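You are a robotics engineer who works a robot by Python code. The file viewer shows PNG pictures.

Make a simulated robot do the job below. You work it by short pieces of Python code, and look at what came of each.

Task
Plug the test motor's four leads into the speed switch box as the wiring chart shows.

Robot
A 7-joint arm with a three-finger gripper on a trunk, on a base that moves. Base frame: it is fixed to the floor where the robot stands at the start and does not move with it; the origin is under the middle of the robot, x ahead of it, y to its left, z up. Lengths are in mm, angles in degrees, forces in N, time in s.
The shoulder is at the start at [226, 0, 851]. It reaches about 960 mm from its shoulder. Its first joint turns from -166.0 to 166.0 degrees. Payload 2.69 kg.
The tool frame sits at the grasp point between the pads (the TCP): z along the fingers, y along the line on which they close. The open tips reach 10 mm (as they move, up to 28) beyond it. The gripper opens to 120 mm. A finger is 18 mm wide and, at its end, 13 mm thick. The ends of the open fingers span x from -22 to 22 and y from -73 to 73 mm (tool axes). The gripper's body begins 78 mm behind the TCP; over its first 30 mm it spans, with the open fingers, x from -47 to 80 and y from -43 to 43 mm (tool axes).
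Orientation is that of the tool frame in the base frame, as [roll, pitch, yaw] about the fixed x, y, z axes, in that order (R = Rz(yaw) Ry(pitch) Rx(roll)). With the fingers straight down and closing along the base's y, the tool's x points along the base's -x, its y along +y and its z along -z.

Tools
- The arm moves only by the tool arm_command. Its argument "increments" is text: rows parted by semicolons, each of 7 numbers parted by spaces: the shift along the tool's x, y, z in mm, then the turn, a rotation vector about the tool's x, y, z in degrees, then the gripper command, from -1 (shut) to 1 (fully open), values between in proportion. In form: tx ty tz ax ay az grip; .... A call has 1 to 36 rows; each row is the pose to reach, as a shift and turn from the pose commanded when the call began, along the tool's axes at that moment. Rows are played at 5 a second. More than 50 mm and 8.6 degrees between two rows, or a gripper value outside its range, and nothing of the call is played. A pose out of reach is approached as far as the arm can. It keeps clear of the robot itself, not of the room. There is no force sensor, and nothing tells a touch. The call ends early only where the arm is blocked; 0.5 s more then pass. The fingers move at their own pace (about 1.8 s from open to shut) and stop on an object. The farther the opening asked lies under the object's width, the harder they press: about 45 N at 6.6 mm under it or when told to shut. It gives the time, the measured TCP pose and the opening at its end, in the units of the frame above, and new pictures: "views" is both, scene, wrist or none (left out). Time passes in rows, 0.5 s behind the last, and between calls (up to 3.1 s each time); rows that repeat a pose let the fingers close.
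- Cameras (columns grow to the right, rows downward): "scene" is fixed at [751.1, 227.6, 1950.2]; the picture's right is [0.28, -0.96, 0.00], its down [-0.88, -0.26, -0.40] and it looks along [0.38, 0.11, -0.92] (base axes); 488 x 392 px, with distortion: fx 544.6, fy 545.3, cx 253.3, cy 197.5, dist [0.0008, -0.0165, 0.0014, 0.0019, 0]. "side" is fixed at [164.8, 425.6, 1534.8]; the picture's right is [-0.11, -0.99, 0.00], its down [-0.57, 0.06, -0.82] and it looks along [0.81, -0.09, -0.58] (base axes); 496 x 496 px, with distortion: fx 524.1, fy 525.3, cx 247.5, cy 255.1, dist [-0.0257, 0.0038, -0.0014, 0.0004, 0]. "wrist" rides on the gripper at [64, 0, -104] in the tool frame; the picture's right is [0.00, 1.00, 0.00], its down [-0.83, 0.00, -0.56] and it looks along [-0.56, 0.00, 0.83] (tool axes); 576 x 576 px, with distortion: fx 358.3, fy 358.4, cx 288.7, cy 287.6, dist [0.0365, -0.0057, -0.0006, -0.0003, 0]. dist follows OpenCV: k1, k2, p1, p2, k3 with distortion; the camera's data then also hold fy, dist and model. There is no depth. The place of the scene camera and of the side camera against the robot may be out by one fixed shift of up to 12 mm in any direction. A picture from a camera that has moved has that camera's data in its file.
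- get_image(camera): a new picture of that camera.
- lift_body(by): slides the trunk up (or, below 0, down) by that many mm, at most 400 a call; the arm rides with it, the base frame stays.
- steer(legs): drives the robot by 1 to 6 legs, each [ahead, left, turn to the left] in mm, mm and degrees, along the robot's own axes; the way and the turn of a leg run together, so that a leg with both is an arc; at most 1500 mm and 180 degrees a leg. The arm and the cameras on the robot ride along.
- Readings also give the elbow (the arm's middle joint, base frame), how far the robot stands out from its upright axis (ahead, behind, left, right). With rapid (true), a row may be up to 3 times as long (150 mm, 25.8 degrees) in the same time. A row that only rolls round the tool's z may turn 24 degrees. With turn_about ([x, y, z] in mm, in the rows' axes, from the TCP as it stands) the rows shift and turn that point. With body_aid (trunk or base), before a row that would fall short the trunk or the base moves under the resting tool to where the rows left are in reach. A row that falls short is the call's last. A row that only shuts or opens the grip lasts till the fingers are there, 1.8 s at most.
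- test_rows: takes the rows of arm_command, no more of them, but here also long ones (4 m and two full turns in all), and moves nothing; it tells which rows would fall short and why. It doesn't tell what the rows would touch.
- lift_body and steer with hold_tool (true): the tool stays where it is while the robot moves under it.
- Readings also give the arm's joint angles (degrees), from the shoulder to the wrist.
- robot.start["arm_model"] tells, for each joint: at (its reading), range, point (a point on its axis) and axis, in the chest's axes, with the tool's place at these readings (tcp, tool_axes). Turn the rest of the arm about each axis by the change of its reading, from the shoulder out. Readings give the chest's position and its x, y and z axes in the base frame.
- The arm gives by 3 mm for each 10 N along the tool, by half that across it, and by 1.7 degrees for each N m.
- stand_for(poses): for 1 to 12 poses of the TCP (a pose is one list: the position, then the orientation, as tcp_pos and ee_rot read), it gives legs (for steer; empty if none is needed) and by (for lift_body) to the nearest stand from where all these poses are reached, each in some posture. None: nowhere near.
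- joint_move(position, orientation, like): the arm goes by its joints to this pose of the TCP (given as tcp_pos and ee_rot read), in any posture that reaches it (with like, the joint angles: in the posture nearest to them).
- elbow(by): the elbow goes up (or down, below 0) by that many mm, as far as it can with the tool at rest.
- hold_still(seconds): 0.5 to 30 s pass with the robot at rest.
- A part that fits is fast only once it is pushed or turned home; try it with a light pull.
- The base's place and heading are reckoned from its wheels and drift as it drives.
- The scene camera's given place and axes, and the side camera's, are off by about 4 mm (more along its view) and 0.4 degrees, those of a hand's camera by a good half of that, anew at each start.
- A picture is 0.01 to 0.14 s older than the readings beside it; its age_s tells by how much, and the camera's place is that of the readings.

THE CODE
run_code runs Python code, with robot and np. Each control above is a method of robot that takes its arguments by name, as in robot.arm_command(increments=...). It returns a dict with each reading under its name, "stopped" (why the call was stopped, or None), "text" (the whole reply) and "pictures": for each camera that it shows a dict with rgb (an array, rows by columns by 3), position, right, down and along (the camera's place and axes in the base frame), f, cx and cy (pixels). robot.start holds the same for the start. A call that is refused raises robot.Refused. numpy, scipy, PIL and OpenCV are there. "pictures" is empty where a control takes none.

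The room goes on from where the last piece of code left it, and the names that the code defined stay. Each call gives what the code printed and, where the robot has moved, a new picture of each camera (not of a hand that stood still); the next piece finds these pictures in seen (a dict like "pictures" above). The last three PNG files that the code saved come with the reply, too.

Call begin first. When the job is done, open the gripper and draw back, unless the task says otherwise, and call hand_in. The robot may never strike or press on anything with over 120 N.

Request:
begin()

```text
The code runs in /workdir/runs/start0.
clock: 0.0
tcp_pos: [512.5, 254.8, 999.9]
ee_rot: [-180.0, 0.1, -180.0]
opening: 120.1
joint angles: [18.0, 122.9, -56.8, 93.6, -50.9, 115.2, -85.3]
elbow: [514.6, -61.6, 1062.3]
trunk travel left (down, up): [-428.0, 186.0]
robot x, y, heading: [2.3, 0.3, 0.3]
stands out: [593.0, 306.0, 337.0, 306.0]
chest position: [126.3, 0.1, 850.0]
chest axes: [[1.0, 0.0, 0.0], [0.0, 1.0, 0.0], [0.0, 0.0, 1.0]]
at 0 s; pictures: scene, wrist, side
```

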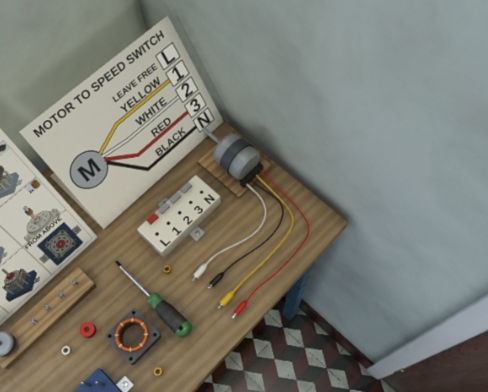

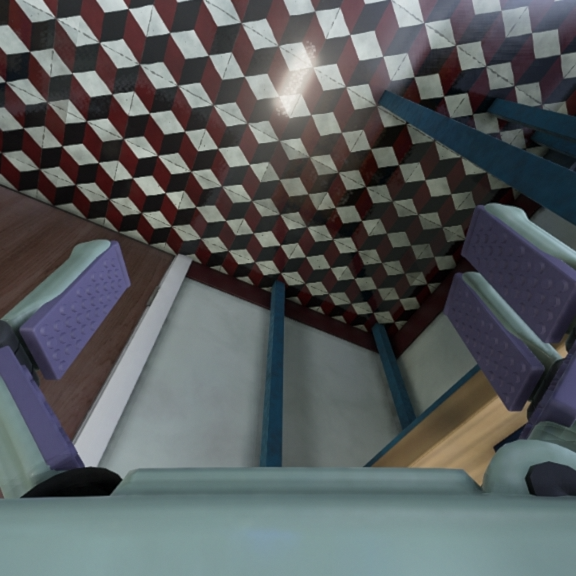

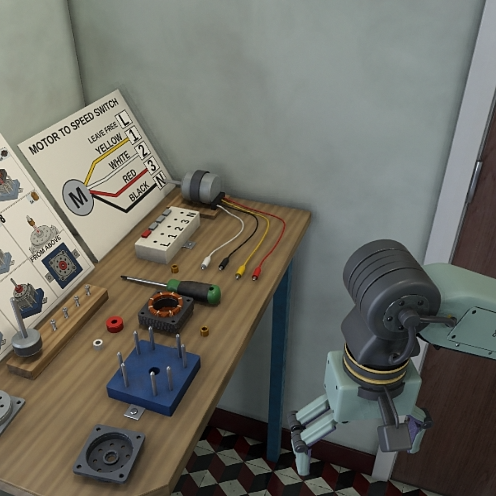

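```python
import cv2, json
from PIL import Image
print(robot.start.keys())
for k,v in robot.start.items():
    if k not in ('pictures',): print(k, v)
for k,p in robot.start['pictures'].items():
    print(k,{a:b for a,b in p.items() if a!='rgb'})
def save(name,rgb,box=None,s=3):
    im=Image.fromarray(rgb)
    if box: im=im.crop(box)
    im=im.resize((int(im.width*s),int(im.height*s)),Image.BICUBIC); im.save(name)
P=robot.start['pictures']
save('a.png',P['scene']['rgb'],(100,90,360,340),4)
save('b.png',P['side']['rgb'],(90,140,330,340),4)
```

```text
dict_keys(['stopped', 'text', 'clock', 'tcp_pos', 'ee_rot', 'opening', 'joint angles', 'elbow', 'trunk travel left (down, up)', 'robot x, y, heading', 'stands out', 'chest position', 'chest axes', 'pictures', 'arm_model'])
stopped None
text clock: 0.0
tcp_pos: [512.5, 254.8, 999.9]
ee_rot: [-180.0, 0.1, -180.0]
opening: 120.1
joint angles: [18.0, 122.9, -56.8, 93.6, -50.9, 115.2, -85.3]
elbow: [514.6, -61.6, 1062.3]
trunk travel left (down, up): [-428.0, 186.0]
robot x, y, heading: [2.3, 0.3, 0.3]
stands out: [593.0, 306.0, 337.0, 306.0]
chest position: [126.3, 0.1, 850.0]
chest axes: [[1.0, 0.0, 0.0], [0.0, 1.0, 0.0], [0.0, 0.0, 1.0]]
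clock 0.0
tcp_pos [512.5, 254.8, 999.9]
ee_rot [-180.0, 0.1, -180.0]
opening 120.1
joint angles [18.0, 122.9, -56.8, 93.6, -50.9, 115.2, -85.3]
elbow [514.6, -61.6, 1062.3]
trunk travel left (down, up) [-428.0, 186.0]
robot x, y, heading [2.3, 0.3, 0.3]
stands out [593.0, 306.0, 337.0, 306.0]
chest position [126.3, 0.1, 850.0]
chest axes [[1.0, 0.0, 0.0], [0.0, 1.0, 0.0], [0.0, 0.0, 1.0]]
arm_model {'at': [17.97, 122.88, -56.79, 93.57, -50.93, 115.16, -85.31], 'range': [[-164.0, 164.0], [-66.0, 124.0], [-147.0, 147.0], [2.0, 147.0], [-164.0, 164.0], [-115.0, 115.0], [-172.0, 172.0]], 'point': [[100.0, 0.0, 100.0], [100.0, 0.0, 0.0], [186.3, -28.0, 58.6], [386.7, -62.0, 211.7], [406.2, 34.8, 280.8], [388.0, 255.6, 384.9], [388.0, 255.6, 314.9]], 'axis': [[0.0, 0.0, -1.0], [-0.3085, -0.9512, 0.0], [0.7989, -0.2591, 0.5428], [-0.601, -0.3808, 0.7027], [-0.0744, 0.902, 0.4253], [-0.9966, -0.0822, 0.0], [0.0, 0.0001, -1.0]], 'slides': [False, False, False, False, False, False, False], 'tcp': [388.0, 255.6, 149.5], 'tool_axes': [[-1.0, -0.0003, 0.0], [-0.0003, 1.0, 0.0001], [0.0, 0.0001, -1.0]]}
scene {'position': array([ 751.1,  227.6, 1950.2]), 'right': array([ 0.2819, -0.9594,  0.    ]), 'down': array([-0.8807, -0.2588, -0.3967]), 'along': array([ 0.3806,  0.1118, -0.918 ]), 'f': 544.6, 'cx': 253.3, 'cy': 197.5, 'fy': 545.3, 'dist': array([ 0.0008, -0.0165,  0.0014,  0.0019,  0.    ]), 'model': 'radial', 'age_s': 0.092}
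wrist {'position': array([ 448.6,  255. , 1104.5]), 'right': array([-4.9e-03,  1.0e+00, -2.0e-04]), 'down': array([0.8314, 0.0042, 0.5556]), 'along': array([ 0.5556,  0.0025, -0.8314]), 'f': 358.3, 'cx': 288.7, 'cy': 287.6, 'fy': 358.4, 'dist': array([ 0.0365, -0.0057, -0.0006, -0.0003,  0.    ]), 'model': 'radial', 'age_s': 0.031}
side {'position': array([ 164.8,  425.6, 1534.8]), 'right': array([-0.1113, -0.9938,  0.    ]), 'down': array([-0.5727,  0.0642, -0.8173]), 'along': array([ 0.8122, -0.091 , -0.5762]), 'f': 524.1, 'cx': 247.5, 'cy': 255.1, 'fy': 525.3, 'dist': array([-0.0257,  0.0038, -0.0014,  0.0004,  0.    ]), 'model': 'radial', 'age_s': 0.067}
at 0 s; pictures: a.png, b.png
```

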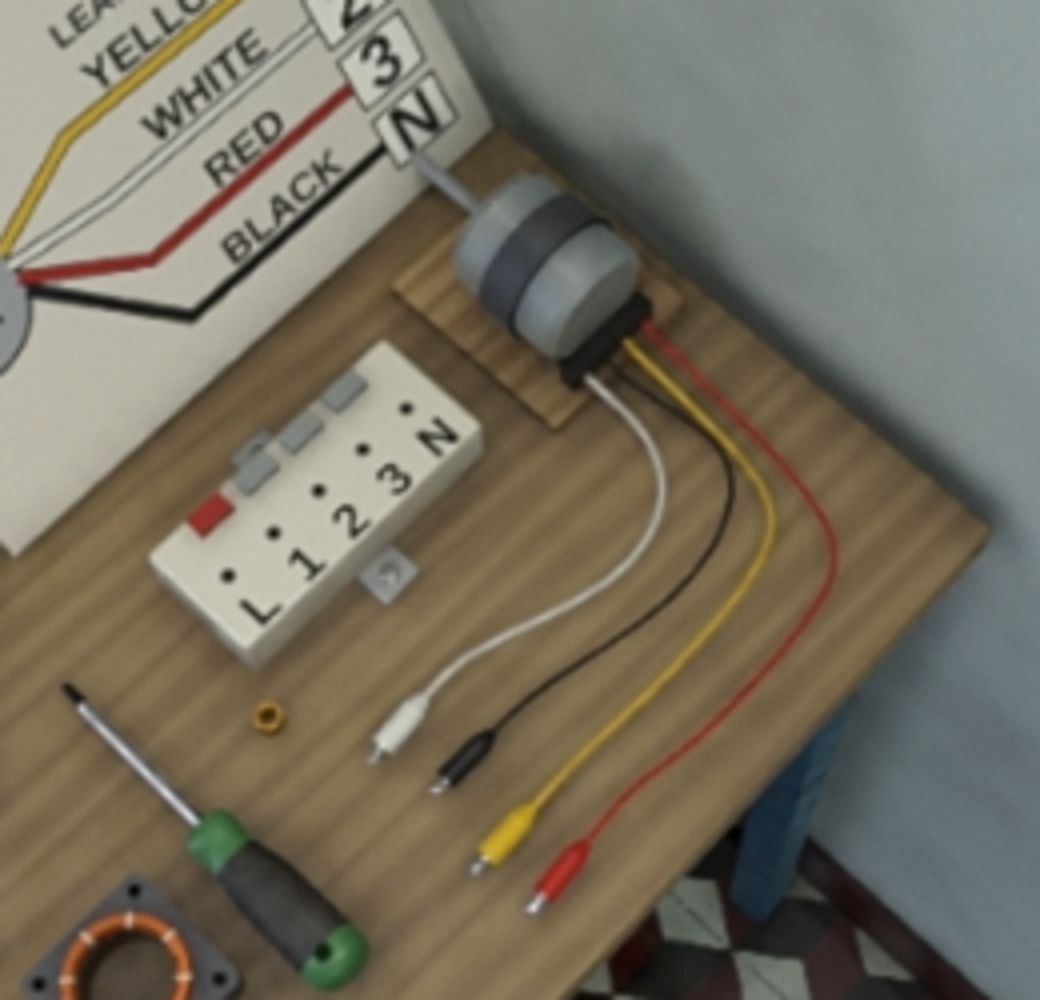

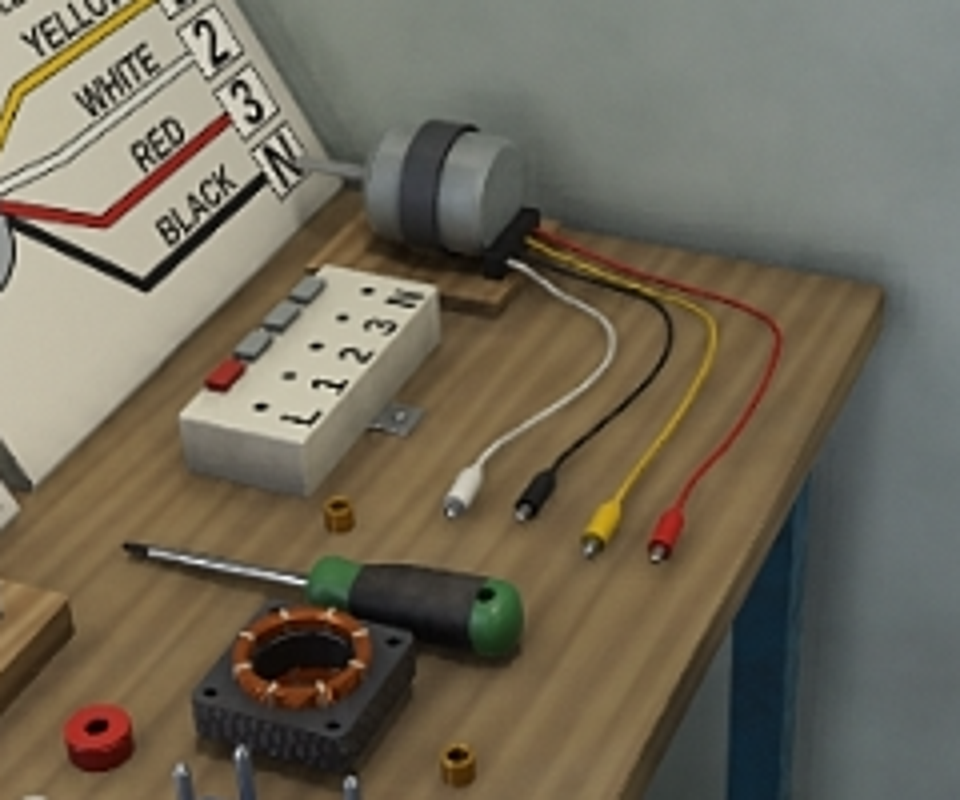

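```python
from scipy.spatial.transform import Rotation as Rot
def ray(p,uv):
    K=np.array([[p['f'],0,p['cx']],[0,p['fy'],p['cy']],[0,0,1.]])
    n=cv2.undistortPoints(np.array([[uv]],float),K,np.array(p['dist'],float))[0,0]
    d=n[0]*np.array(p['right'])+n[1]*np.array(p['down'])+np.array(p['along'])
    return np.array(p['position'],float),d/np.linalg.norm(d)
def tri(obs):
    A=np.zeros((3,3));b=np.zeros(3);rs=[]
    for p,uv in obs:
        o,d=ray(p,uv);M=np.eye(3)-np.outer(d,d);A+=M;b+=M@o;rs.append((o,M))
    x=np.linalg.solve(A,b)
    return x,[round(float(np.linalg.norm(M@(x-o))),2) for o,M in rs]
def onz(p,uv,z):
    o,d=ray(p,uv);return o+d*(z-o[2])/d[2]
def proj(p,X):
    K=np.array([[p['f'],0,p['cx']],[0,p['fy'],p['cy']],[0,0,1.]])
    R=np.array([p['right'],p['down'],p['along']])
    Xc=(np.atleast_2d(X)-p['position'])@R.T
    return cv2.projectPoints(Xc.astype(float),np.zeros(3),np.zeros(3),K,np.array(p['dist'],float))[0][:,0]
np.set_printoptions(precision=1,suppress=True,linewidth=150)
A=lambda x,y:(100+x/4-.5,90+y/4-.5)
B=lambda x,y:(90+x/4-.5,140+y/4-.5)
pts={'L':((228,576),(261,407)),'1':((274,533),(289,376)),'2':((319,490),(316,346)),'3':((363,449),(342,318)),'N':((406,408),(368,291)),
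'wtip':((372,761),(450,515)),'wback':((425,697),(478,465)),'ktip':((435,791),(520,518)),'kback':((494,733),(553,471)),
'ytip':((476,872),(588,553)),'yback':((535,803),(615,500)),'rtip':((532,910),(655,559)),'rback':((586,842),(680,505)),
'corner':((990,527),(884,286)),'brass':((268,716),(339,505)),'wroot':((588,378),(510,262)),'rroot':((645,322),(537,230)),
'boxc1':((150,558),(180,415)),'boxc2':((250,650),(306,436)),'boxc3':((482,428),(437,287)),'boxc4':((385,340),(322,266)),'shaft':((415,158),(300,162)),'sdtip':((66,686),(125,547)),'sdend':((350,970),(520,620))}
W={}
for k,(a,b) in pts.items():
    W[k],e=tri([(P['scene'],A(*a)),(P['side'],B(*b))]);print(k,W[k],e)
save('a.png',P['scene']['rgb'],None,2.5)
save('b.png',P['side']['rgb'],None,2.2)
```

```text
L [1036.5  508.4  962.8] [3.16, 3.16]
1 [1063.6  495.1  962.5] [3.44, 3.44]
2 [1091.1  481.8  962.2] [3.56, 3.56]
3 [1117.9  468.4  961.8] [3.69, 3.69]
N [1144.9  454.9  961.6] [3.41, 3.41]
wtip [976.8 418.7 933.5] [3.96, 3.96]
wback [1013.2  403.5  936.1] [3.64, 3.64]
ktip [971.7 385.4 932.7] [3.98, 3.98]
kback [1006.2  366.7  934.6] [3.92, 3.92]
ytip [940.7 355.2 932.8] [4.3, 4.3]
yback [979.6 338.3 933.9] [4.36, 4.36]
rtip [931.1 324.7 934.1] [4.3, 4.3]
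rback [967.7 308.8 937.3] [3.64, 3.64]
corner [1181.   161.6  924.7] [4.79, 4.79]
brass [981.9 471.8 940.1] [3.34, 3.34]
wroot [1192.7  375.4  947.1] [4.05, 4.05]
rroot [1232.6  357.   944.4] [4.34, 4.34]
boxc1 [1034.6  547.8  962.3] [3.06, 3.06]
boxc2 [1003.9  485.2  965.9] [3.68, 3.68]
boxc3 [1145.9  416.7  960.7] [4.67, 4.67]
boxc4 [1178.9  478.9  958.7] [4.52, 4.52]
shaft [1275.1  492.4  974.4] [3.23, 3.23]
sdtip [970.  572.9 932.4] [3.29, 3.29]
sdend [879.2 392.9 946.4] [2.32, 2.32]
at 0 s; pictures: a.png, b.png
```

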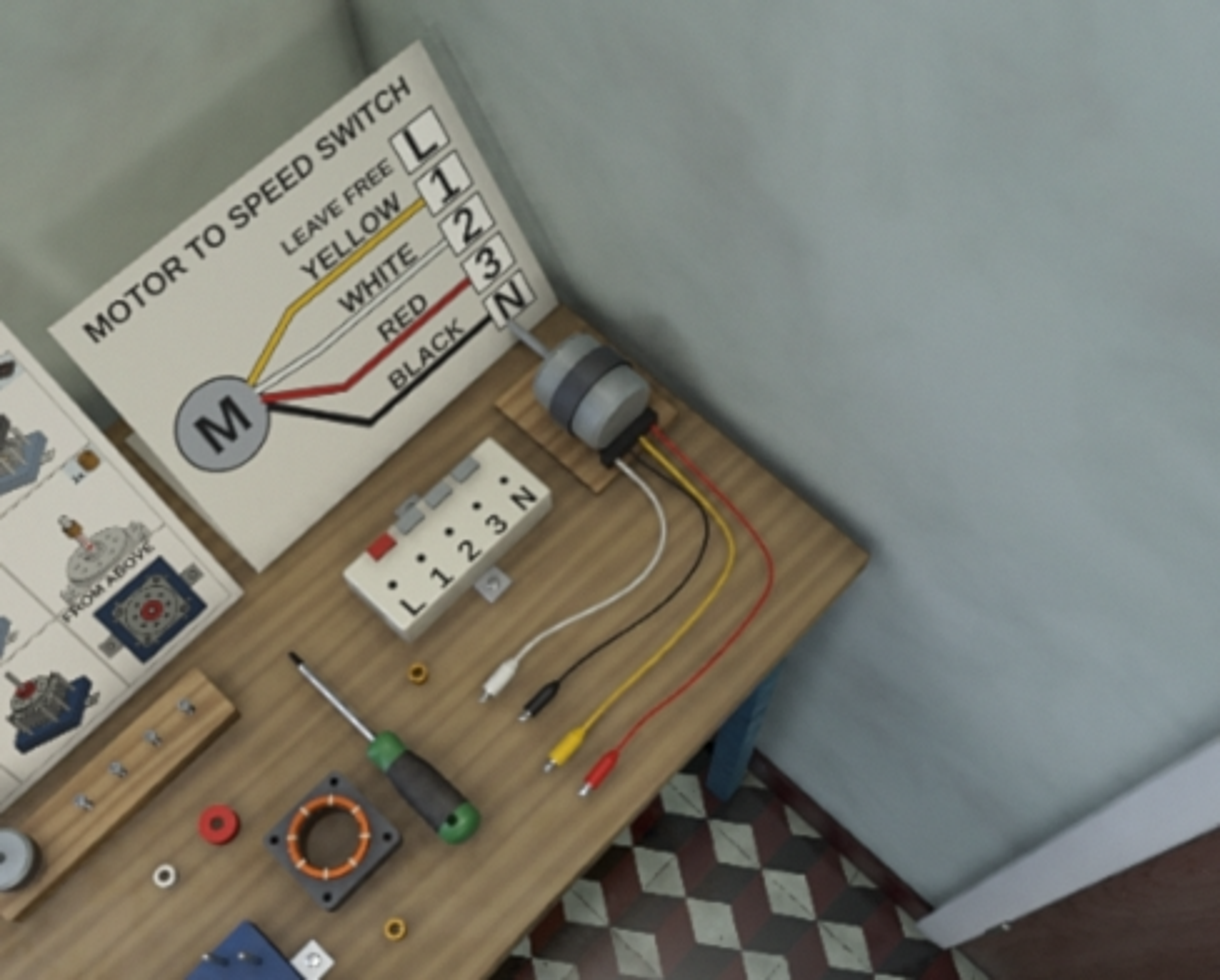

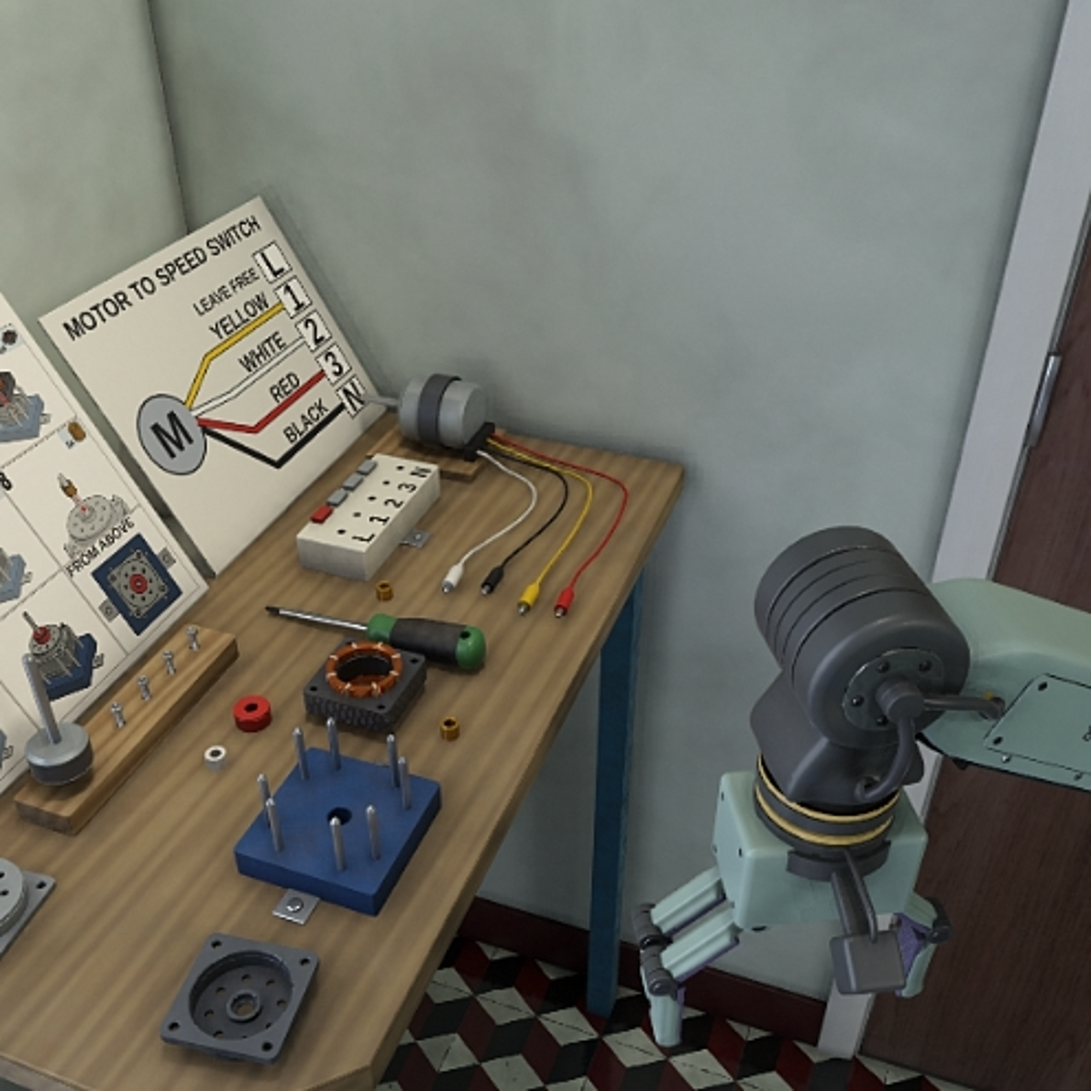

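```python
ST={'r':robot.start}
def Rm(e): return Rot.from_euler('xyz',e,degrees=True).as_matrix()
CMD={'p':np.array(robot.start['tcp_pos'],float),'R':Rm(robot.start['ee_rot']),'g':1.0}
def g_of(mm): return float(np.clip(mm/60-1,-1,1))
def show(r):
    print({k:r[k] for k in ('stopped','clock','tcp_pos','ee_rot','opening','joint angles','elbow') if k in r})
def grip(mm,n=3,views='none'):
    g=g_of(mm);CMD['g']=g
    r=robot.arm_command(increments=';'.join(['0 0 0 0 0 0 %.4f'%g]*n),views=views);ST['r']=r;show(r);return r
ims=[]
for mm in (24,11):
    r=grip(mm,6)
    w=robot.get_image(camera='wrist')['pictures']['wrist'];s=robot.get_image(camera='side')['pictures']['side']
    ims.append((w,s))
save('a.png',np.hstack([ims[0][0]['rgb'],ims[1][0]['rgb']]),None,1.5)
save('b.png',np.hstack([ims[0][1]['rgb'][300:496,270:450],ims[1][1]['rgb'][300:496,270:450]]),None,4)
print(r['text'])
```

```text
{'stopped': None, 'clock': 2.5, 'tcp_pos': [512.6, 254.8, 999.9], 'ee_rot': [-180.0, 0.1, -180.0], 'opening': 24.2, 'joint angles': [18.0, 122.9, -56.8, 93.6, -50.9, 115.2, -85.3], 'elbow': [514.6, -61.6, 1062.3]}
{'stopped': None, 'clock': 4.2, 'tcp_pos': [512.6, 254.8, 999.9], 'ee_rot': [-180.0, 0.1, -180.0], 'opening': 11.1, 'joint angles': [18.0, 122.9, -56.8, 93.6, -50.9, 115.2, -85.3], 'elbow': [514.6, -61.6, 1062.3]}
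clock: 4.2
tcp_pos: [512.6, 254.8, 999.9]
ee_rot: [-180.0, 0.1, -180.0]
opening: 11.1
joint angles: [18.0, 122.9, -56.8, 93.6, -50.9, 115.2, -85.3]
elbow: [514.6, -61.6, 1062.3]
joints allow a turn about the tool's z of: [250.0, -80.0]
trunk travel left (down, up): [-428.0, 186.0]
robot x, y, heading: [2.3, 0.3, 0.3]
stands out: [593.0, 306.0, 306.0, 306.0]
chest position: [126.3, 0.1, 850.0]
chest axes: [[1.0, 0.0, 0.0], [0.0, 1.0, 0.0], [0.0, 0.0, 1.0]]
at 4 s; pictures: scene, wrist, side, a.png, b.png
```

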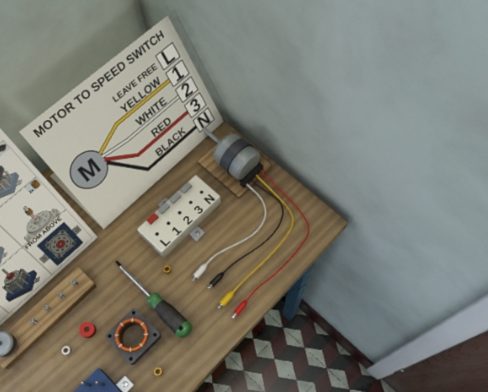

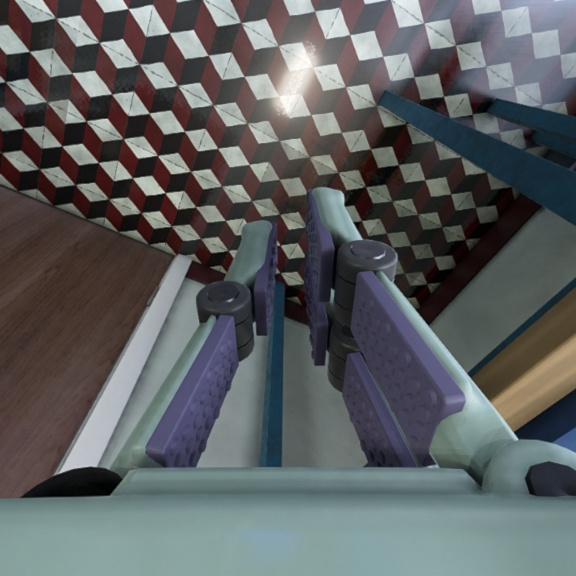

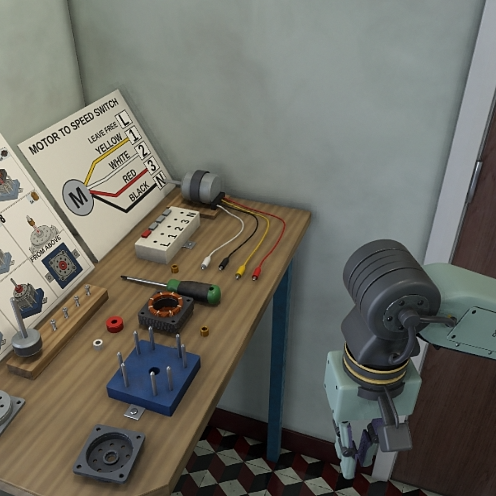

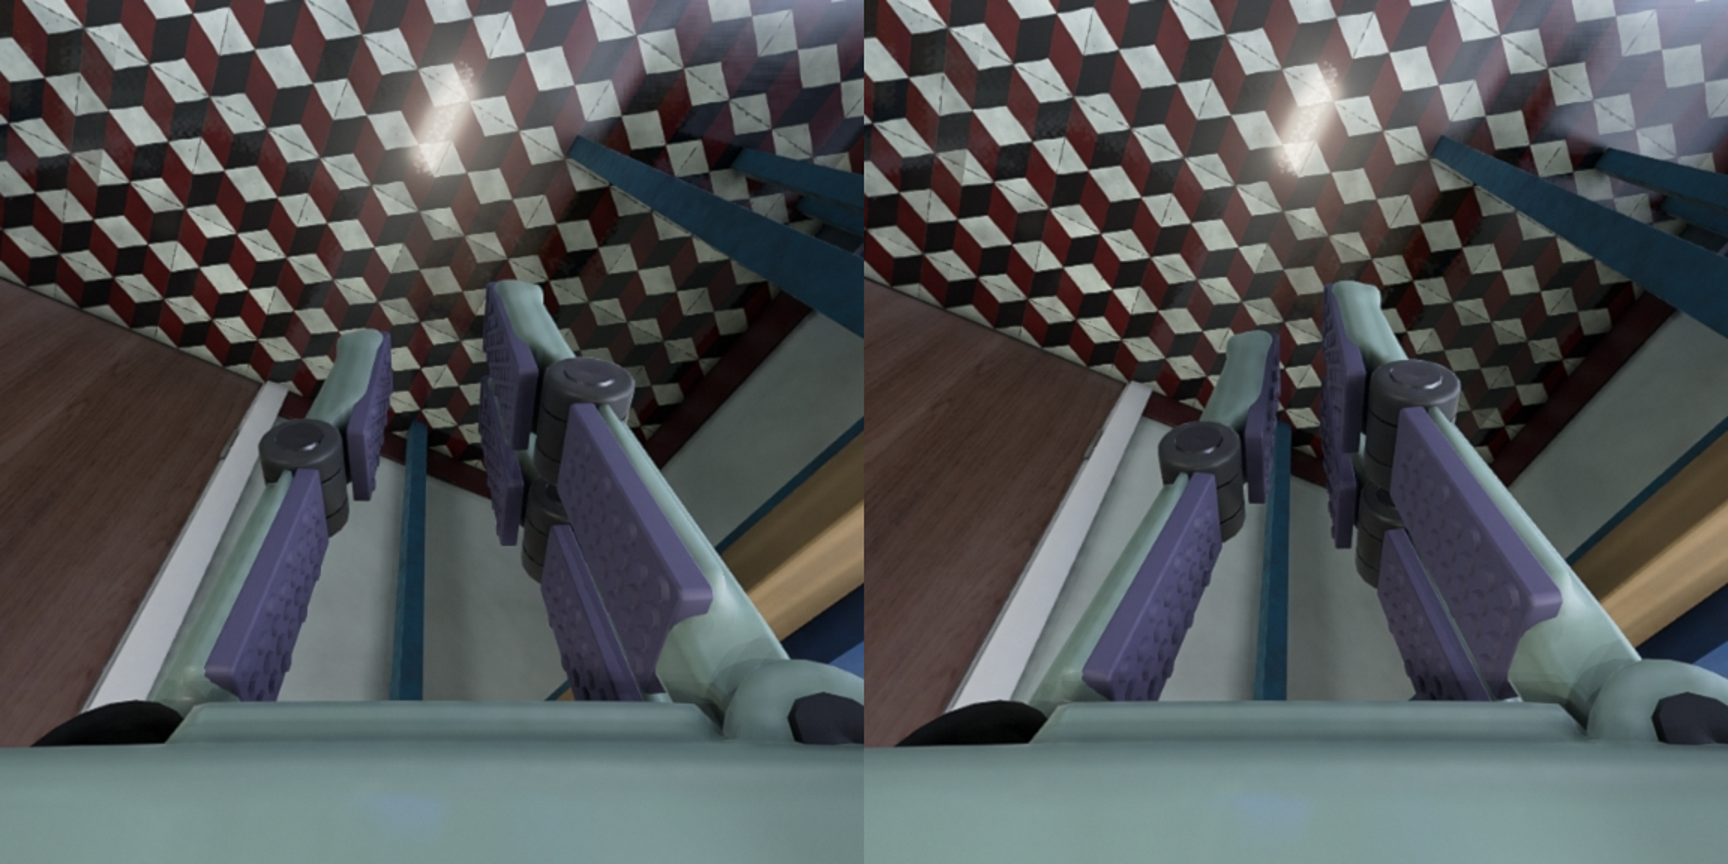

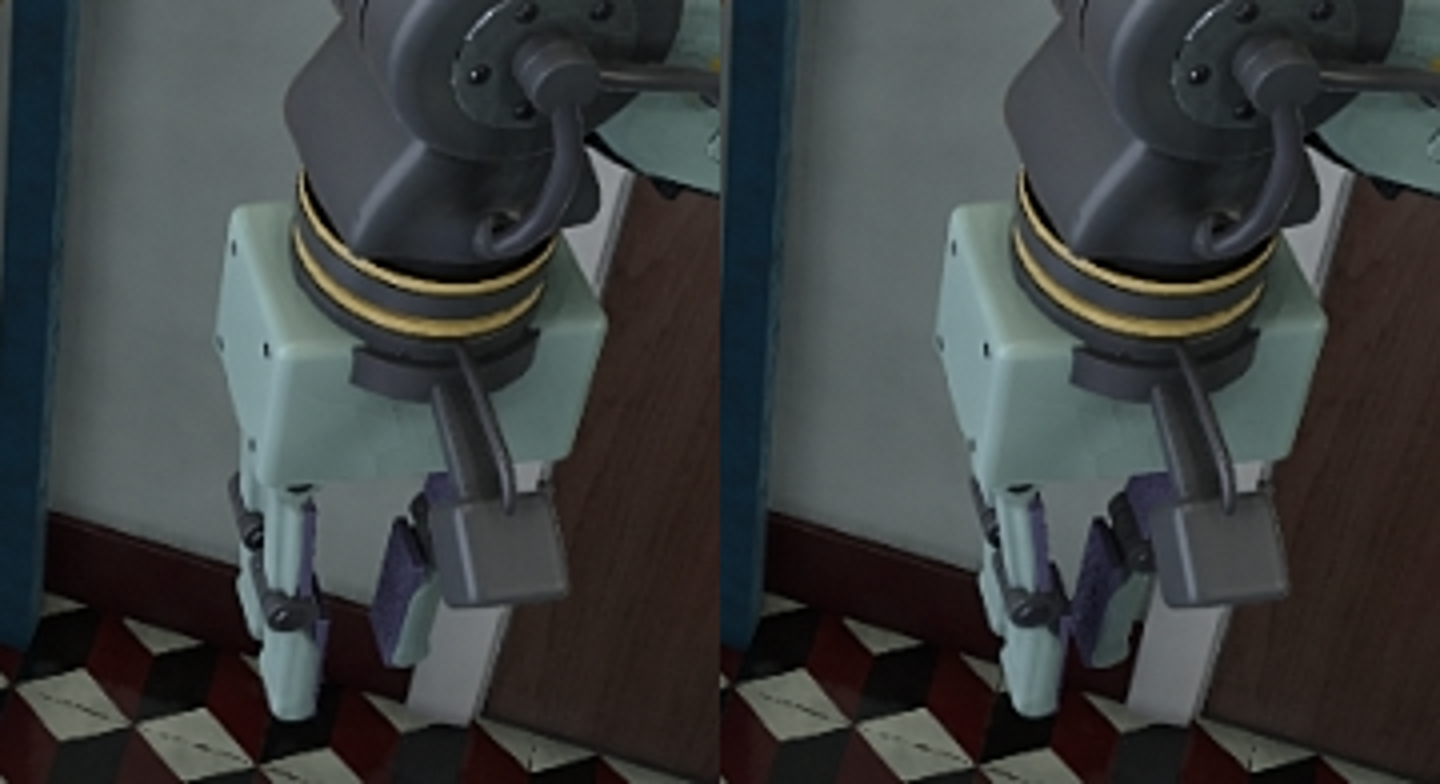

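```python
from scipy.optimize import least_squares
AM=robot.start['arm_model']
q0=np.array(AM['at']);PT=np.array(AM['point']);AX=np.array(AM['axis']);AX=AX/np.linalg.norm(AX,axis=1)[:,None]
RNG=np.array(AM['range']);T0=np.array(AM['tcp']);R0=np.array(AM['tool_axes']).T
def fk(q):
    R=np.eye(3);t=np.zeros(3);ps=[];axs=[]
    for i in range(7):
        ps.append(R@PT[i]+t);axs.append(R@AX[i])
        Ri=Rot.from_rotvec(AX[i]*np.radians(q[i]-q0[i])).as_matrix()
        t=R@(PT[i]-Ri@PT[i])+t;R=R@Ri
    return R@T0+t,R@R0,np.array(ps),np.array(axs)
print(fk(np.zeros(7)))
ang=np.arctan2(W['N'][1]-W['L'][1],W['N'][0]-W['L'][0]);print(np.degrees(ang))
U=np.array([np.cos(ang),np.sin(ang),0]);V=np.array([-np.sin(ang),np.cos(ang),0]);Z=np.array([0,0,1.])
BM=np.array([U,V,Z]).T
def bw(u,v,z): return BM@np.array([u,v,z],float)
def wb(p): return BM.T@np.array(p,float)
for k in W: print(k,wb(W[k]))
def Rtool(yaw,pitch):
    # yaw: heading (deg from +u toward +v) of tool x when pointing down; pitch: 0 down, 90 horizontal (z -> heading, x up)
    h=np.cos(np.radians(yaw))*U+np.sin(np.radians(yaw))*V
    z=-Z*np.cos(np.radians(pitch))+h*np.sin(np.radians(pitch));x=h*np.cos(np.radians(pitch))+Z*np.sin(np.radians(pitch))
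    return np.array([x,np.cross(z,x),z]).T
def eul(R): return Rot.from_matrix(R).as_euler('xyz',degrees=True)
poses=[list(bw(710,v,z))+list(eul(Rtool(0,8))) for v,z in((810,950),(700,950),(750,1080))]+[list(bw(u,900,z))+list(eul(Rtool(80,82))) for u,z in((735,985),(826,985),(780,1060))]
print(robot.stand_for(poses=[[float(a) for a in p] for p in poses])['text'])
```

```text
(array([ 100. ,   -0.2, -955.5]), array([[-1.,  0., -0.],
       [ 0.,  1., -0.],
       [ 0., -0., -1.]]), array([[ 100. ,    0. ,  100. ],
       [ 100. ,    0. ,    0. ],
       [ 100. ,   -0. , -108. ],
       [ 135.2,   -0.1, -360. ],
       [ 100. ,   -0.1, -475.3],
       [ 100. ,   -0.1, -720.1],
       [ 100. ,   -0.1, -790.1]]), array([[ 0.,  0., -1.],
       [ 0., -1.,  0.],
       [-0.,  0., -1.],
       [ 0., -1.,  0.],
       [-0., -0., -1.],
       [ 0., -1.,  0.],
       [-0., -0., -1.]]))
-26.26402901233834
L [704.5 914.6 962.8]
1 [734.8 914.6 962.5]
2 [765.3 914.9 962.2]
3 [795.2 914.8 961.8]
N [825.4 914.6 961.6]
wtip [690.7 807.7 933.5]
wback [730.1 810.3 936.1]
ktip [700.9 775.6 932.7]
kback [740.  774.1 934.6]
ytip [686.4 734.8 932.8]
yback [728.7 736.8 933.9]
rtip [691.3 703.2 934.1]
rback [731.2 705.2 937.3]
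corner [987.5 667.5 924.7]
brass [671.8 857.6 940.1]
wroot [903.5 864.5 947.1]
rroot [947.4 865.6 944.4]
boxc1 [685.3 949.1 962.3]
boxc2 [685.6 879.3 965.9]
boxc3 [843.2 880.8 960.7]
boxc4 [845.3 951.1 958.7]
shaft [ 925.6 1005.8  974.4]
sdtip [616.3 943.  932.4]
sdend [614.6 741.4 946.4]
legs: [[300.0, 225.0, 0.0]]
by: 100.0
at 4 s; pictures: scene, wrist, side
```

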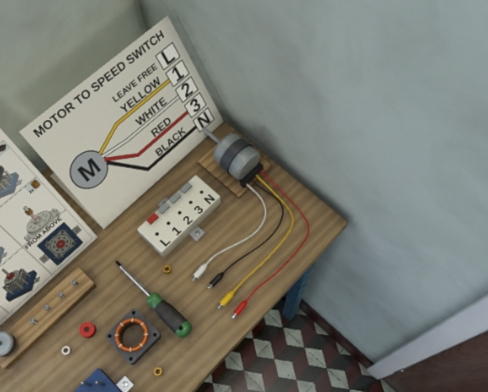

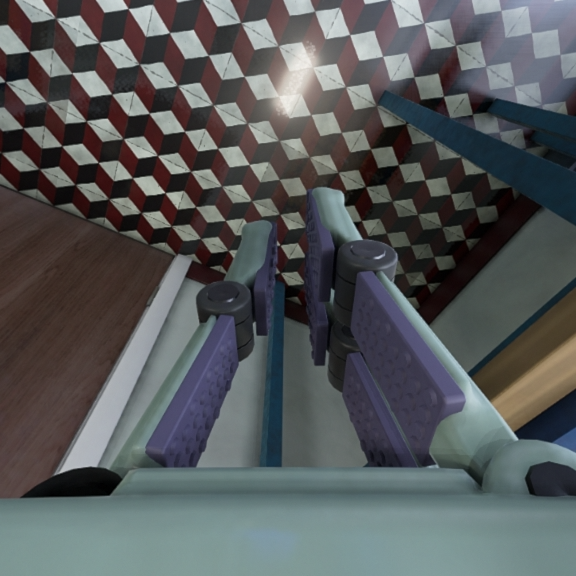

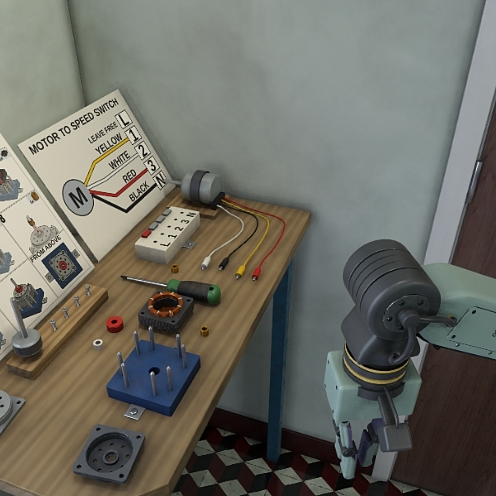

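```python
def ik(p,R,qs,w=0.02):
    def f(q):
        t,Rq,ps,_=fk(q)
        m=(q-RNG.mean(1))/(RNG[:,1]-RNG[:,0])*2
        return np.r_[t-p,Rot.from_matrix(Rq@R.T).as_rotvec()*300,w*(q-qs),0.6*m**3]
    s=least_squares(f,np.clip(qs,RNG[:,0]+.1,RNG[:,1]-.1),bounds=(RNG[:,0],RNG[:,1]),max_nfev=60)
    return s.x,np.linalg.norm(s.fun[:6])
def evalstand(u,v,hd,zc=1030,verbose=True):
    b=bw(u,v,0);Rb=Rot.from_euler('z',hd,degrees=True).as_matrix();c=b+Rb@np.array([124,0,zc])
    path=[(bw(710,760,1100),Rtool(0,8)),(bw(710,810,950),Rtool(0,8)),(bw(710,700,950),Rtool(0,8)),(bw(740,760,1060),Rtool(25,35)),(bw(770,830,1060),Rtool(55,60)),(bw(800,890,1040),Rtool(85,82)),(bw(826,900,985),Rtool(85,82)),(bw(735,900,985),Rtool(85,82))]
    q=np.array([-30,100,-50,80,-50,90,0.])
    for p,R in path:
        q,e=ik(Rb.T@(p-c),Rb.T@R,q)
        el=Rb@fk(q)[2][3]+c
        print('  ',q,round(e,1),wb(el))
for s in [(500,50,64),(420,100,45),(560,40,64)]:
    print(s,bw(s[0],s[1],0));evalstand(*s)
```

```text
(500, 50, 64) [ 470.5 -176.4    0. ]
   [-23.  112.   68.5  79.2  67.  106.6  24.5] 0.0 [ 399.2  589.2 1176.8]
   [-23.8 100.5  78.9  83.2  76.8  95.   28.3] 0.0 [ 386.7  610.2 1102.3]
   [-31.9 101.2  75.3 106.7  73.1  92.7  12.4] 0.0 [ 340.9  589.8 1108.3]
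   [-36.4  99.3  63.4 104.3  78.1  78.2  -7.7] 0.0 [ 313.6  575.8 1103.5]
   [-33.   88.5  65.7 115.5 124.3  70.4 -47.6] 0.0 [ 328.3  592.9 1034.7]
   [-18.2  98.6  89.8 108.6 164.   84.7 -91.8] 0.0 [ 419.8  622.9 1083.7]
   [ -12.2  102.6  101.9  103.9  164.    82.1 -103.5] 0.0 [ 456.2  626.1 1101.4]
   [ -25.3  109.4  105.1  114.4  164.    76.9 -109.9] 0.0 [ 381.7  597.9 1140.5]
(420, 100, 45) [420.9 -96.2   0. ]
   [-43.5 110.8  64.9  86.8  65.9 107.   17.6] 0.0 [ 382.4  626.5 1171.6]
   [-44.9  99.5  76.8  91.5  76.8  95.4  21.9] 0.0 [ 367.   644.9 1097.4]
   [-51.2 100.5  73.3 113.   72.7  92.9   6.2] 0.0 [ 331.5  627.5 1105.2]
   [-56.1  98.6  61.2 110.8  78.9  79.1 -13.8] 0.0 [ 302.3  612.  1100.6]
   [-52.1  89.   65.2 121.5 125.1  74.1 -52.7] 0.0 [ 320.8  630.7 1038.3]
   [-36.3  98.2  88.8 113.9 164.   91.  -92.4] 0.0 [ 418.1  662.5 1081.7]
   [ -30.6  102.1  100.6  109.2  164.    88.3 -103.7] 0.0 [ 453.1  665.2 1098.7]
   [ -44.4  108.   102.8  120.3  164.    83.4 -109.1] 0.0 [ 373.4  637.7 1133.9]
(560, 40, 64) [ 519.9 -211.9    0. ]
   [-30.3 110.9  66.7  81.   66.7 107.9  29.4] 0.0 [ 418.4  565.9 1171.3]
   [-30.6  99.7  77.8  84.8  76.7  96.2  33.3] 0.0 [ 407.   585.2 1097.8]
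   [-40.2 100.2  74.2 108.7  72.4  93.8  18.5] 0.0 [ 355.9  554.4 1103. ]
   [-43.8  98.   62.3 104.7  74.6  79.2  -1. ] 0.0 [ 335.   540.2 1096.4]
   [-40.9  85.9  63.7 117.1 119.8  68.3 -40.6] 0.0 [ 345.8  556.1 1019.6]
   [-27.6  98.8  89.2 113.6 164.   80.2 -91.5] 0.0 [ 423.7  594.9 1085.3]
   [ -20.7  106.5  104.   109.5  164.    77.7 -107. ] 0.0 [ 466.3  600.9 1123.6]
   [ -30.6  120.4  113.1  117.7  164.    68.5 -121.7] 0.0 [ 424.   553.3 1200.1]
at 4 s; pictures: none, as the robot has not moved
```

```python
def evalstand(u,v,hd,zc=1030,q=None):
    b=bw(u,v,0);Rb=Rot.from_euler('z',hd,degrees=True).as_matrix();c=b+Rb@np.array([124,0,zc])
    path=[(bw(710,760,1100),Rtool(0,8)),(bw(710,810,950),Rtool(0,8)),(bw(710,700,950),Rtool(0,8)),(bw(740,760,1060),Rtool(25,35)),(bw(770,830,1060),Rtool(55,60)),(bw(800,890,1040),Rtool(85,82)),(bw(826,900,985),Rtool(85,82)),(bw(735,900,985),Rtool(85,82))]
    q=np.array([20,110,-60,80,-60,100,100.]) if q is None else q
    for p,R in path:
        q,e=ik(Rb.T@(p-c),Rb.T@R,q)
        el=Rb@fk(q)[2][3]+c
        print('  ',q,round(e,1),wb(el))
for s in [(500,50,64),(420,100,45),(560,20,64),(450,0,64),(600,0,64)]:
    print(s,bw(s[0],s[1],0));evalstand(*s)
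```

```text
(500, 50, 64) [ 470.5 -176.4    0. ]
   [ 65.3 115.9 -72.9  79.2 -74.3 112.9 109.4] 0.0 [ 774.3  439.4 1196.5]
   [ 61.8 104.9 -83.8  83.2 -83.3 100.8 112.2] 0.0 [ 787.3  470.1 1126.4]
   [ 78.8 105.4 -78.4 106.7 -78.8 100.3 119.7] 0.0 [ 830.5  376.2 1132.6]
   [ 74.7 116.9 -76.1 104.3 -95.4 100.1  94.7] 0.0 [ 795.2  392.1 1200.7]
   [  83.3  108.6  -78.3  115.5 -126.1   73.7   77.7] 0.0 [ 831.2  349.2 1151.7]
   [  90.4   88.3  -82.5  108.6 -145.8   28.1   56.7] 0.0 [ 859.   308.2 1024.1]
   [  89.8   80.9  -84.6  103.9 -148.1   23.9   50.6] 0.0 [854.7 311.7 976.4]
   [  85.1   73.   -80.6  114.4 -157.6   39.    53.5] 0.0 [840.4 340.  930.4]
(420, 100, 45) [420.9 -96.2   0. ]
   [ 53.5 116.4 -70.3  86.8 -71.  112.1 111. ] 0.0 [ 783.8  440.6 1200.7]
   [ 49.4 105.6 -82.6  91.5 -81.4 100.1 114.3] 0.0 [ 799.5  473.5 1131.4]
   [ 66.2 105.7 -76.6 113.  -77.2  99.8 119.9] 0.0 [ 832.   376.5 1135.2]
   [ 62.4 116.9 -72.5 110.8 -93.7 100.1  95.5] 0.0 [ 799.3  394.3 1202.1]
   [  70.6  107.6  -75.4  121.5 -125.2   74.1   77.3] 0.0 [ 831.9  350.  1147.6]
   [  77.5   87.5  -81.9  113.9 -143.4   27.8   54.4] 0.0 [ 853.5  307.6 1019.6]
   [  77.    80.4  -84.9  109.2 -145.6   23.6   48.1] 0.0 [849.2 311.5 972.9]
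   [  72.3   71.8  -81.2  120.3 -155.6   39.3   51.4] 0.0 [836.2 340.6 922.7]
(560, 20, 64) [ 511.  -229.9    0. ]
   [ 56.6 116.9 -75.2  76.2 -73.6 112.8 114.8] 0.0 [ 804.  448. 1201.]
   [ 53.4 105.7 -85.5  79.7 -82.5 100.8 116.9] 0.0 [ 814.7  479.6 1129.9]
   [ 69.8 106.5 -79.7 104.8 -77.8 100.2 126.7] 0.0 [ 868.7  396.3 1138.4]
   [ 64.6 118.6 -79.1 100.8 -94.3 102.2 100.2] 0.0 [ 826.   410.5 1208.4]
   [  73.8  112.1  -81.2  113.4 -125.8   77.7   84. ] 0.0 [ 867.1  371.4 1170.3]
   [  83.1   89.8  -83.5  110.  -154.5   35.1   67. ] 0.0 [ 911.9  323.4 1032.5]
   [  83.1   81.   -84.9  105.8 -158.4   31.    61.2] 0.0 [907.9 323.2 976.8]
   [  76.    71.5  -79.4  113.9 -164.    46.3   57.5] 0.0 [883.3 362.4 922. ]
(450, 0, 64) [ 403.5 -199.1    0. ]
   [ 57.5 116.  -79.4  60.8 -79.6 112.1  96.5] 0.0 [ 699.7  426.9 1193.7]
   [ 54.7 104.4 -87.1  64.3 -86.1 100.2  99.8] 0.0 [ 711.7  455.2 1121.4]
   [ 73.9 105.3 -82.   92.3 -81.9  99.8 109.6] 0.0 [ 771.2  354.8 1129.5]
   [ 70.1 115.8 -81.3  91.1 -99.1  96.   85.8] 0.0 [ 739.1  367.7 1191.4]
   [  79.   107.3  -81.9  102.4 -126.3   67.    70.7] 0.0 [ 777.7  325.2 1142.1]
   [  84.1   92.   -85.7   92.9 -137.2   18.8   49.8] 0.0 [ 802.8  297.8 1044.9]
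   [  82.7   86.1  -87.7   87.4 -137.7   14.1   44.2] 0.0 [ 800.5  306.2 1006.8]
   [  80.1   76.   -79.8   99.9 -151.3   30.1   48.1] 0.0 [788.1 320.3 949.1]
(600, 0, 64) [ 538.1 -265.5    0. ]
   [ 50.2 117.4 -77.   73.  -73.7 112.8 117.6] 0.0 [ 818.7  453.6 1202.7]
   [ 47.3 106.  -86.7  76.  -82.2 100.9 119.3] 0.0 [ 827.9  485.2 1131. ]
   [ 63.4 107.1 -80.9 102.4 -77.4 100.1 130.6] 0.0 [ 888.8  409.6 1141.3]
   [ 57.5 119.5 -81.5  97.3 -93.7 103.5 103.1] 0.0 [ 841.4  421.7 1211.7]
   [  66.9  114.   -83.4  110.9 -125.3   80.    87.4] 0.0 [ 885.5  385.8 1180.2]
   [  77.8   92.   -85.   109.8 -158.6   39.2   73.5] 0.0 [ 942.6  335.9 1045.5]
   [  78.1   82.7  -86.3  106.  -163.7   35.2   68.4] 0.0 [940.9 333.7 986.5]
   [  62.1   52.6  -61.1  112.3 -164.    54.9   34.2] 5.4 [845.8 391.1 825. ]
at 4 s; pictures: none, as the robot has not moved
```

```python
r=robot.lift_body(by=175);ST['r']=r;print(r['text'])
w=robot.get_image(camera='wrist')['pictures']['wrist']
im=w['rgb'].copy()
c=bw(470,30,0)
for a in np.arange(0,360,5):
    X=c+330*np.array([np.cos(np.radians(a)),np.sin(np.radians(a)),0])
    uv=proj(w,X)[0]
    cv2.circle(im,(int(uv[0]),int(uv[1])),3,(0,255,0),-1)
save('a.png',im,None,1.5);print(c)
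```

```text
clock: 6.8
tcp_pos: [513.8, 254.7, 1174.6]
ee_rot: [-180.0, 0.1, -180.0]
opening: 11.1
joint angles: [18.0, 122.9, -56.8, 93.4, -50.9, 115.2, -85.4]
elbow: [513.3, -63.5, 1237.4]
trunk travel left (down, up): [-603.0, 11.0]
robot x, y, heading: [2.3, 0.3, 0.3]
stands out: [593.0, 306.0, 306.0, 306.0]
chest position: [126.3, 0.0, 1024.3]
chest axes: [[1.0, 0.0, 0.0], [0.0, 1.0, 0.0], [0.0, 0.0, 1.0]]
[ 434.8 -181.1    0. ]
at 7 s; pictures: scene, wrist, side, a.png
```

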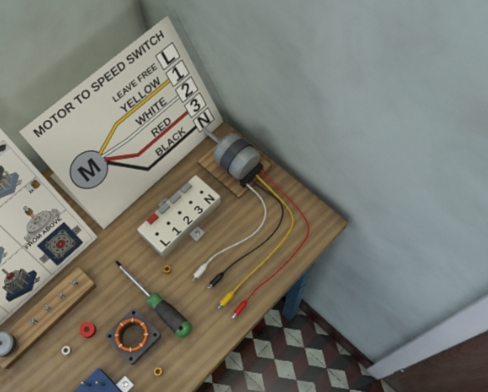

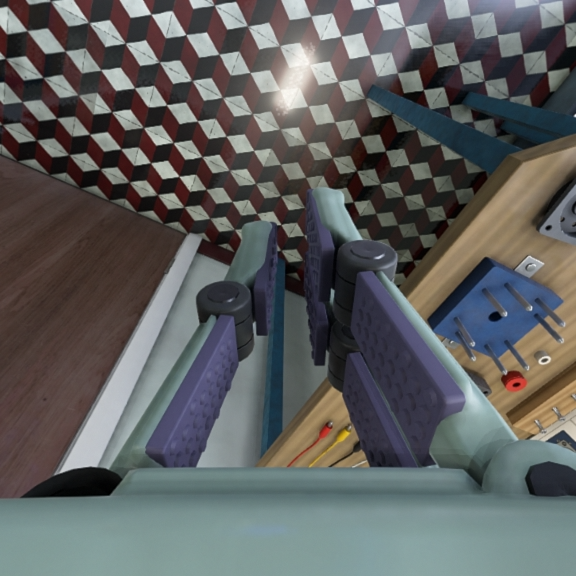

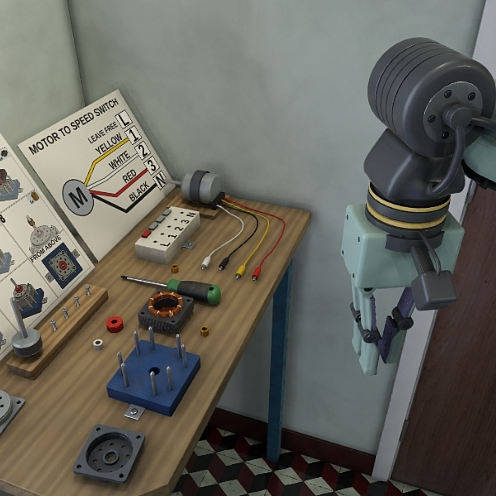

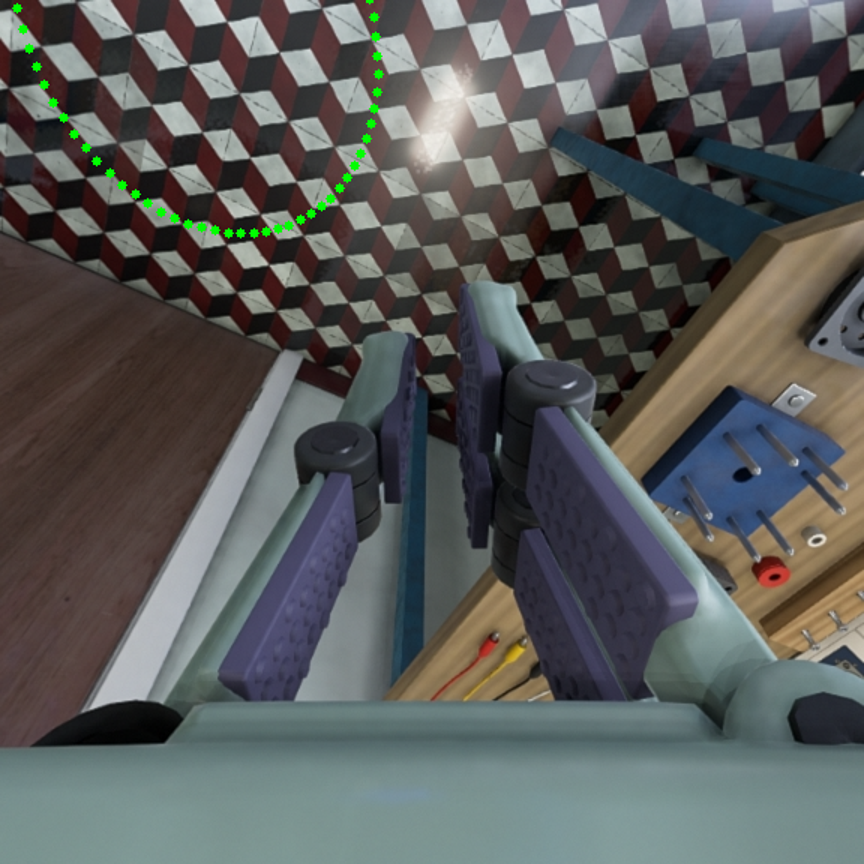

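```python
r=robot.steer(legs=[[0,0,58]]);print(r['stopped'],r['robot x, y, heading'])
x,y,h=r['robot x, y, heading']
d=Rot.from_euler('z',-h,degrees=True).apply([435-x,-181-y,0])
r=robot.steer(legs=[[float(d[0]),float(d[1]),0]]);ST['r']=r;print(r['text'])
```

```text
None [-4.1, -0.6, 57.8]
clock: 14.0
tcp_pos: [496.2, 391.0, 1174.5]
ee_rot: [179.9, -0.1, -121.9]
opening: 11.1
joint angles: [17.9, 123.0, -56.7, 93.3, -50.9, 115.3, -85.4]
elbow: [762.7, 221.4, 1233.8]
trunk travel left (down, up): [-601.0, 12.0]
robot x, y, heading: [438.7, -178.7, 58.2]
stands out: [593.0, 306.0, 306.0, 306.0]
chest position: [508.2, -71.9, 1023.0]
chest axes: [[0.5275, 0.8495, 0.0], [-0.8495, 0.5275, 0.0004], [0.0003, -0.0002, 1.0]]
at 14 s; pictures: scene, wrist, side
```

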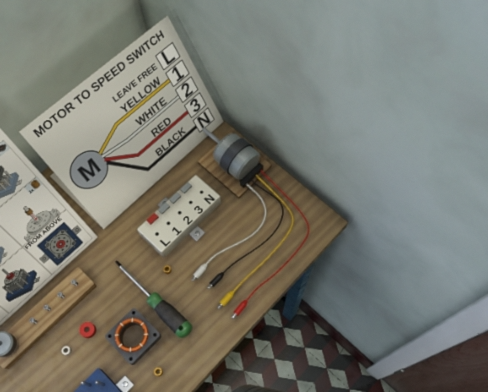

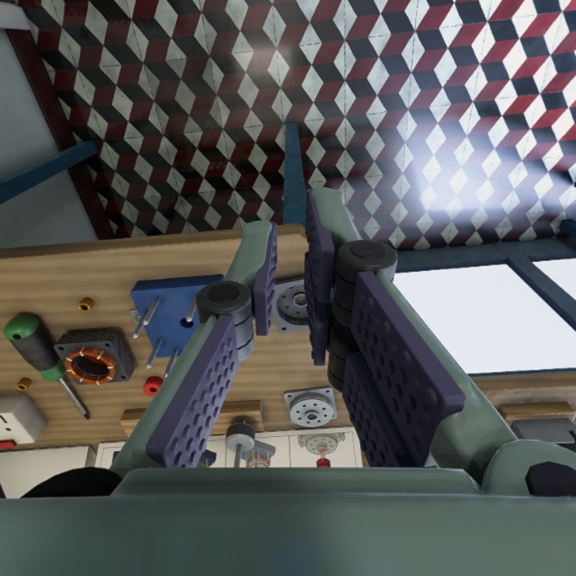

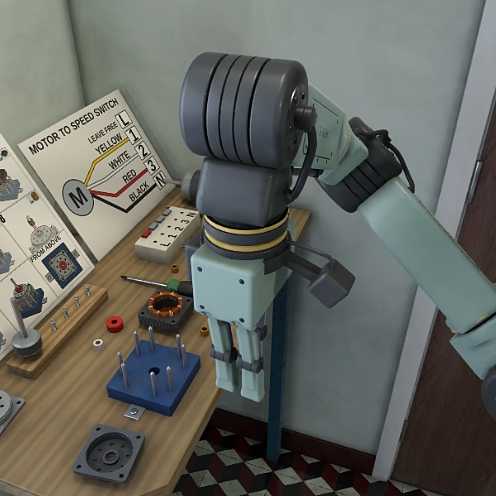

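```python
def cur():
    r=ST['r'];return np.array(r['tcp_pos'],float),Rm(r['ee_rot'])
def sync():
    CMD['p'],CMD['R']=cur()
def mkrows(wps,step=25,astep=5,hold=1):
    p0,R0_=CMD['p'],CMD['R'];pa,Ra=p0,R0_;out=[]
    for p,R in wps:
        rv=Rot.from_matrix(Ra.T@R).as_rotvec()
        n=max(1,int(np.ceil(max(np.linalg.norm(p-pa)/step,np.degrees(np.linalg.norm(rv))/astep))))
        for i in range(1,n+1):
            out.append((pa+(p-pa)*i/n,Ra@Rot.from_rotvec(rv*i/n).as_matrix()))
        pa,Ra=p,R
    return out+[out[-1]]*hold
def txt(rows,g):
    p0,R0_=CMD['p'],CMD['R']
    return ';'.join(' '.join('%.3f'%a for a in np.r_[R0_.T@(p-p0),np.degrees(Rot.from_matrix(R0_.T@R).as_rotvec())])+' %.4f'%g for p,R in rows)
def go(wps,step=25,astep=5,hold=1,views='none',quiet=False):
    if isinstance(wps,tuple): wps=[wps]
    rows=mkrows(wps,step,astep,hold)
    while rows:
        ch,rows=rows[:36],rows[36:]
        r=robot.arm_command(increments=txt(ch,CMD['g']),views=views if not rows else 'none');ST['r']=r
        if r['stopped']:
            print('STOPPED',r['text']);sync();return r
        CMD['p'],CMD['R']=ch[-1]
    p,R=cur()
    if not quiet: print('uvz',wb(p),'err',wb(p-CMD['p']),'rot err',BM.T@np.degrees(Rot.from_matrix(R@CMD['R'].T).as_rotvec()),'open',r['opening'],'q',r['joint angles'],'elb',wb(r['elbow']),'chest z',r['chest position'][2])
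    return r
def test(wps):
    if isinstance(wps,tuple): wps=[wps]
    print(robot.test_rows(increments=txt(mkrows(wps,60,12,0),CMD['g']))['text'])
def pic(c='wrist'):
    r=robot.get_image(camera=c);p=r['pictures'][c];p=dict(p);p['tcp'],p['R']=cur();return p
sync();print(wb(CMD['p']))
wps=[(bw(520,600,1120),Rtool(-50,0)),(bw(700,740,1060),Rtool(0,0))]
test(wps)
```

```text
[ 272.   570.2 1174.5]
would fall short: row 6, 7, 8, 9, 10 (row 6: joint 6, 7 at its end (1 is at the shoulder); short by 13.0 mm and 3.0 degrees; another posture of the arm reaches the last pose; with body_aid the robot looks for a place from which the rows are in reach)
at 14 s; pictures: scene, wrist, side
```

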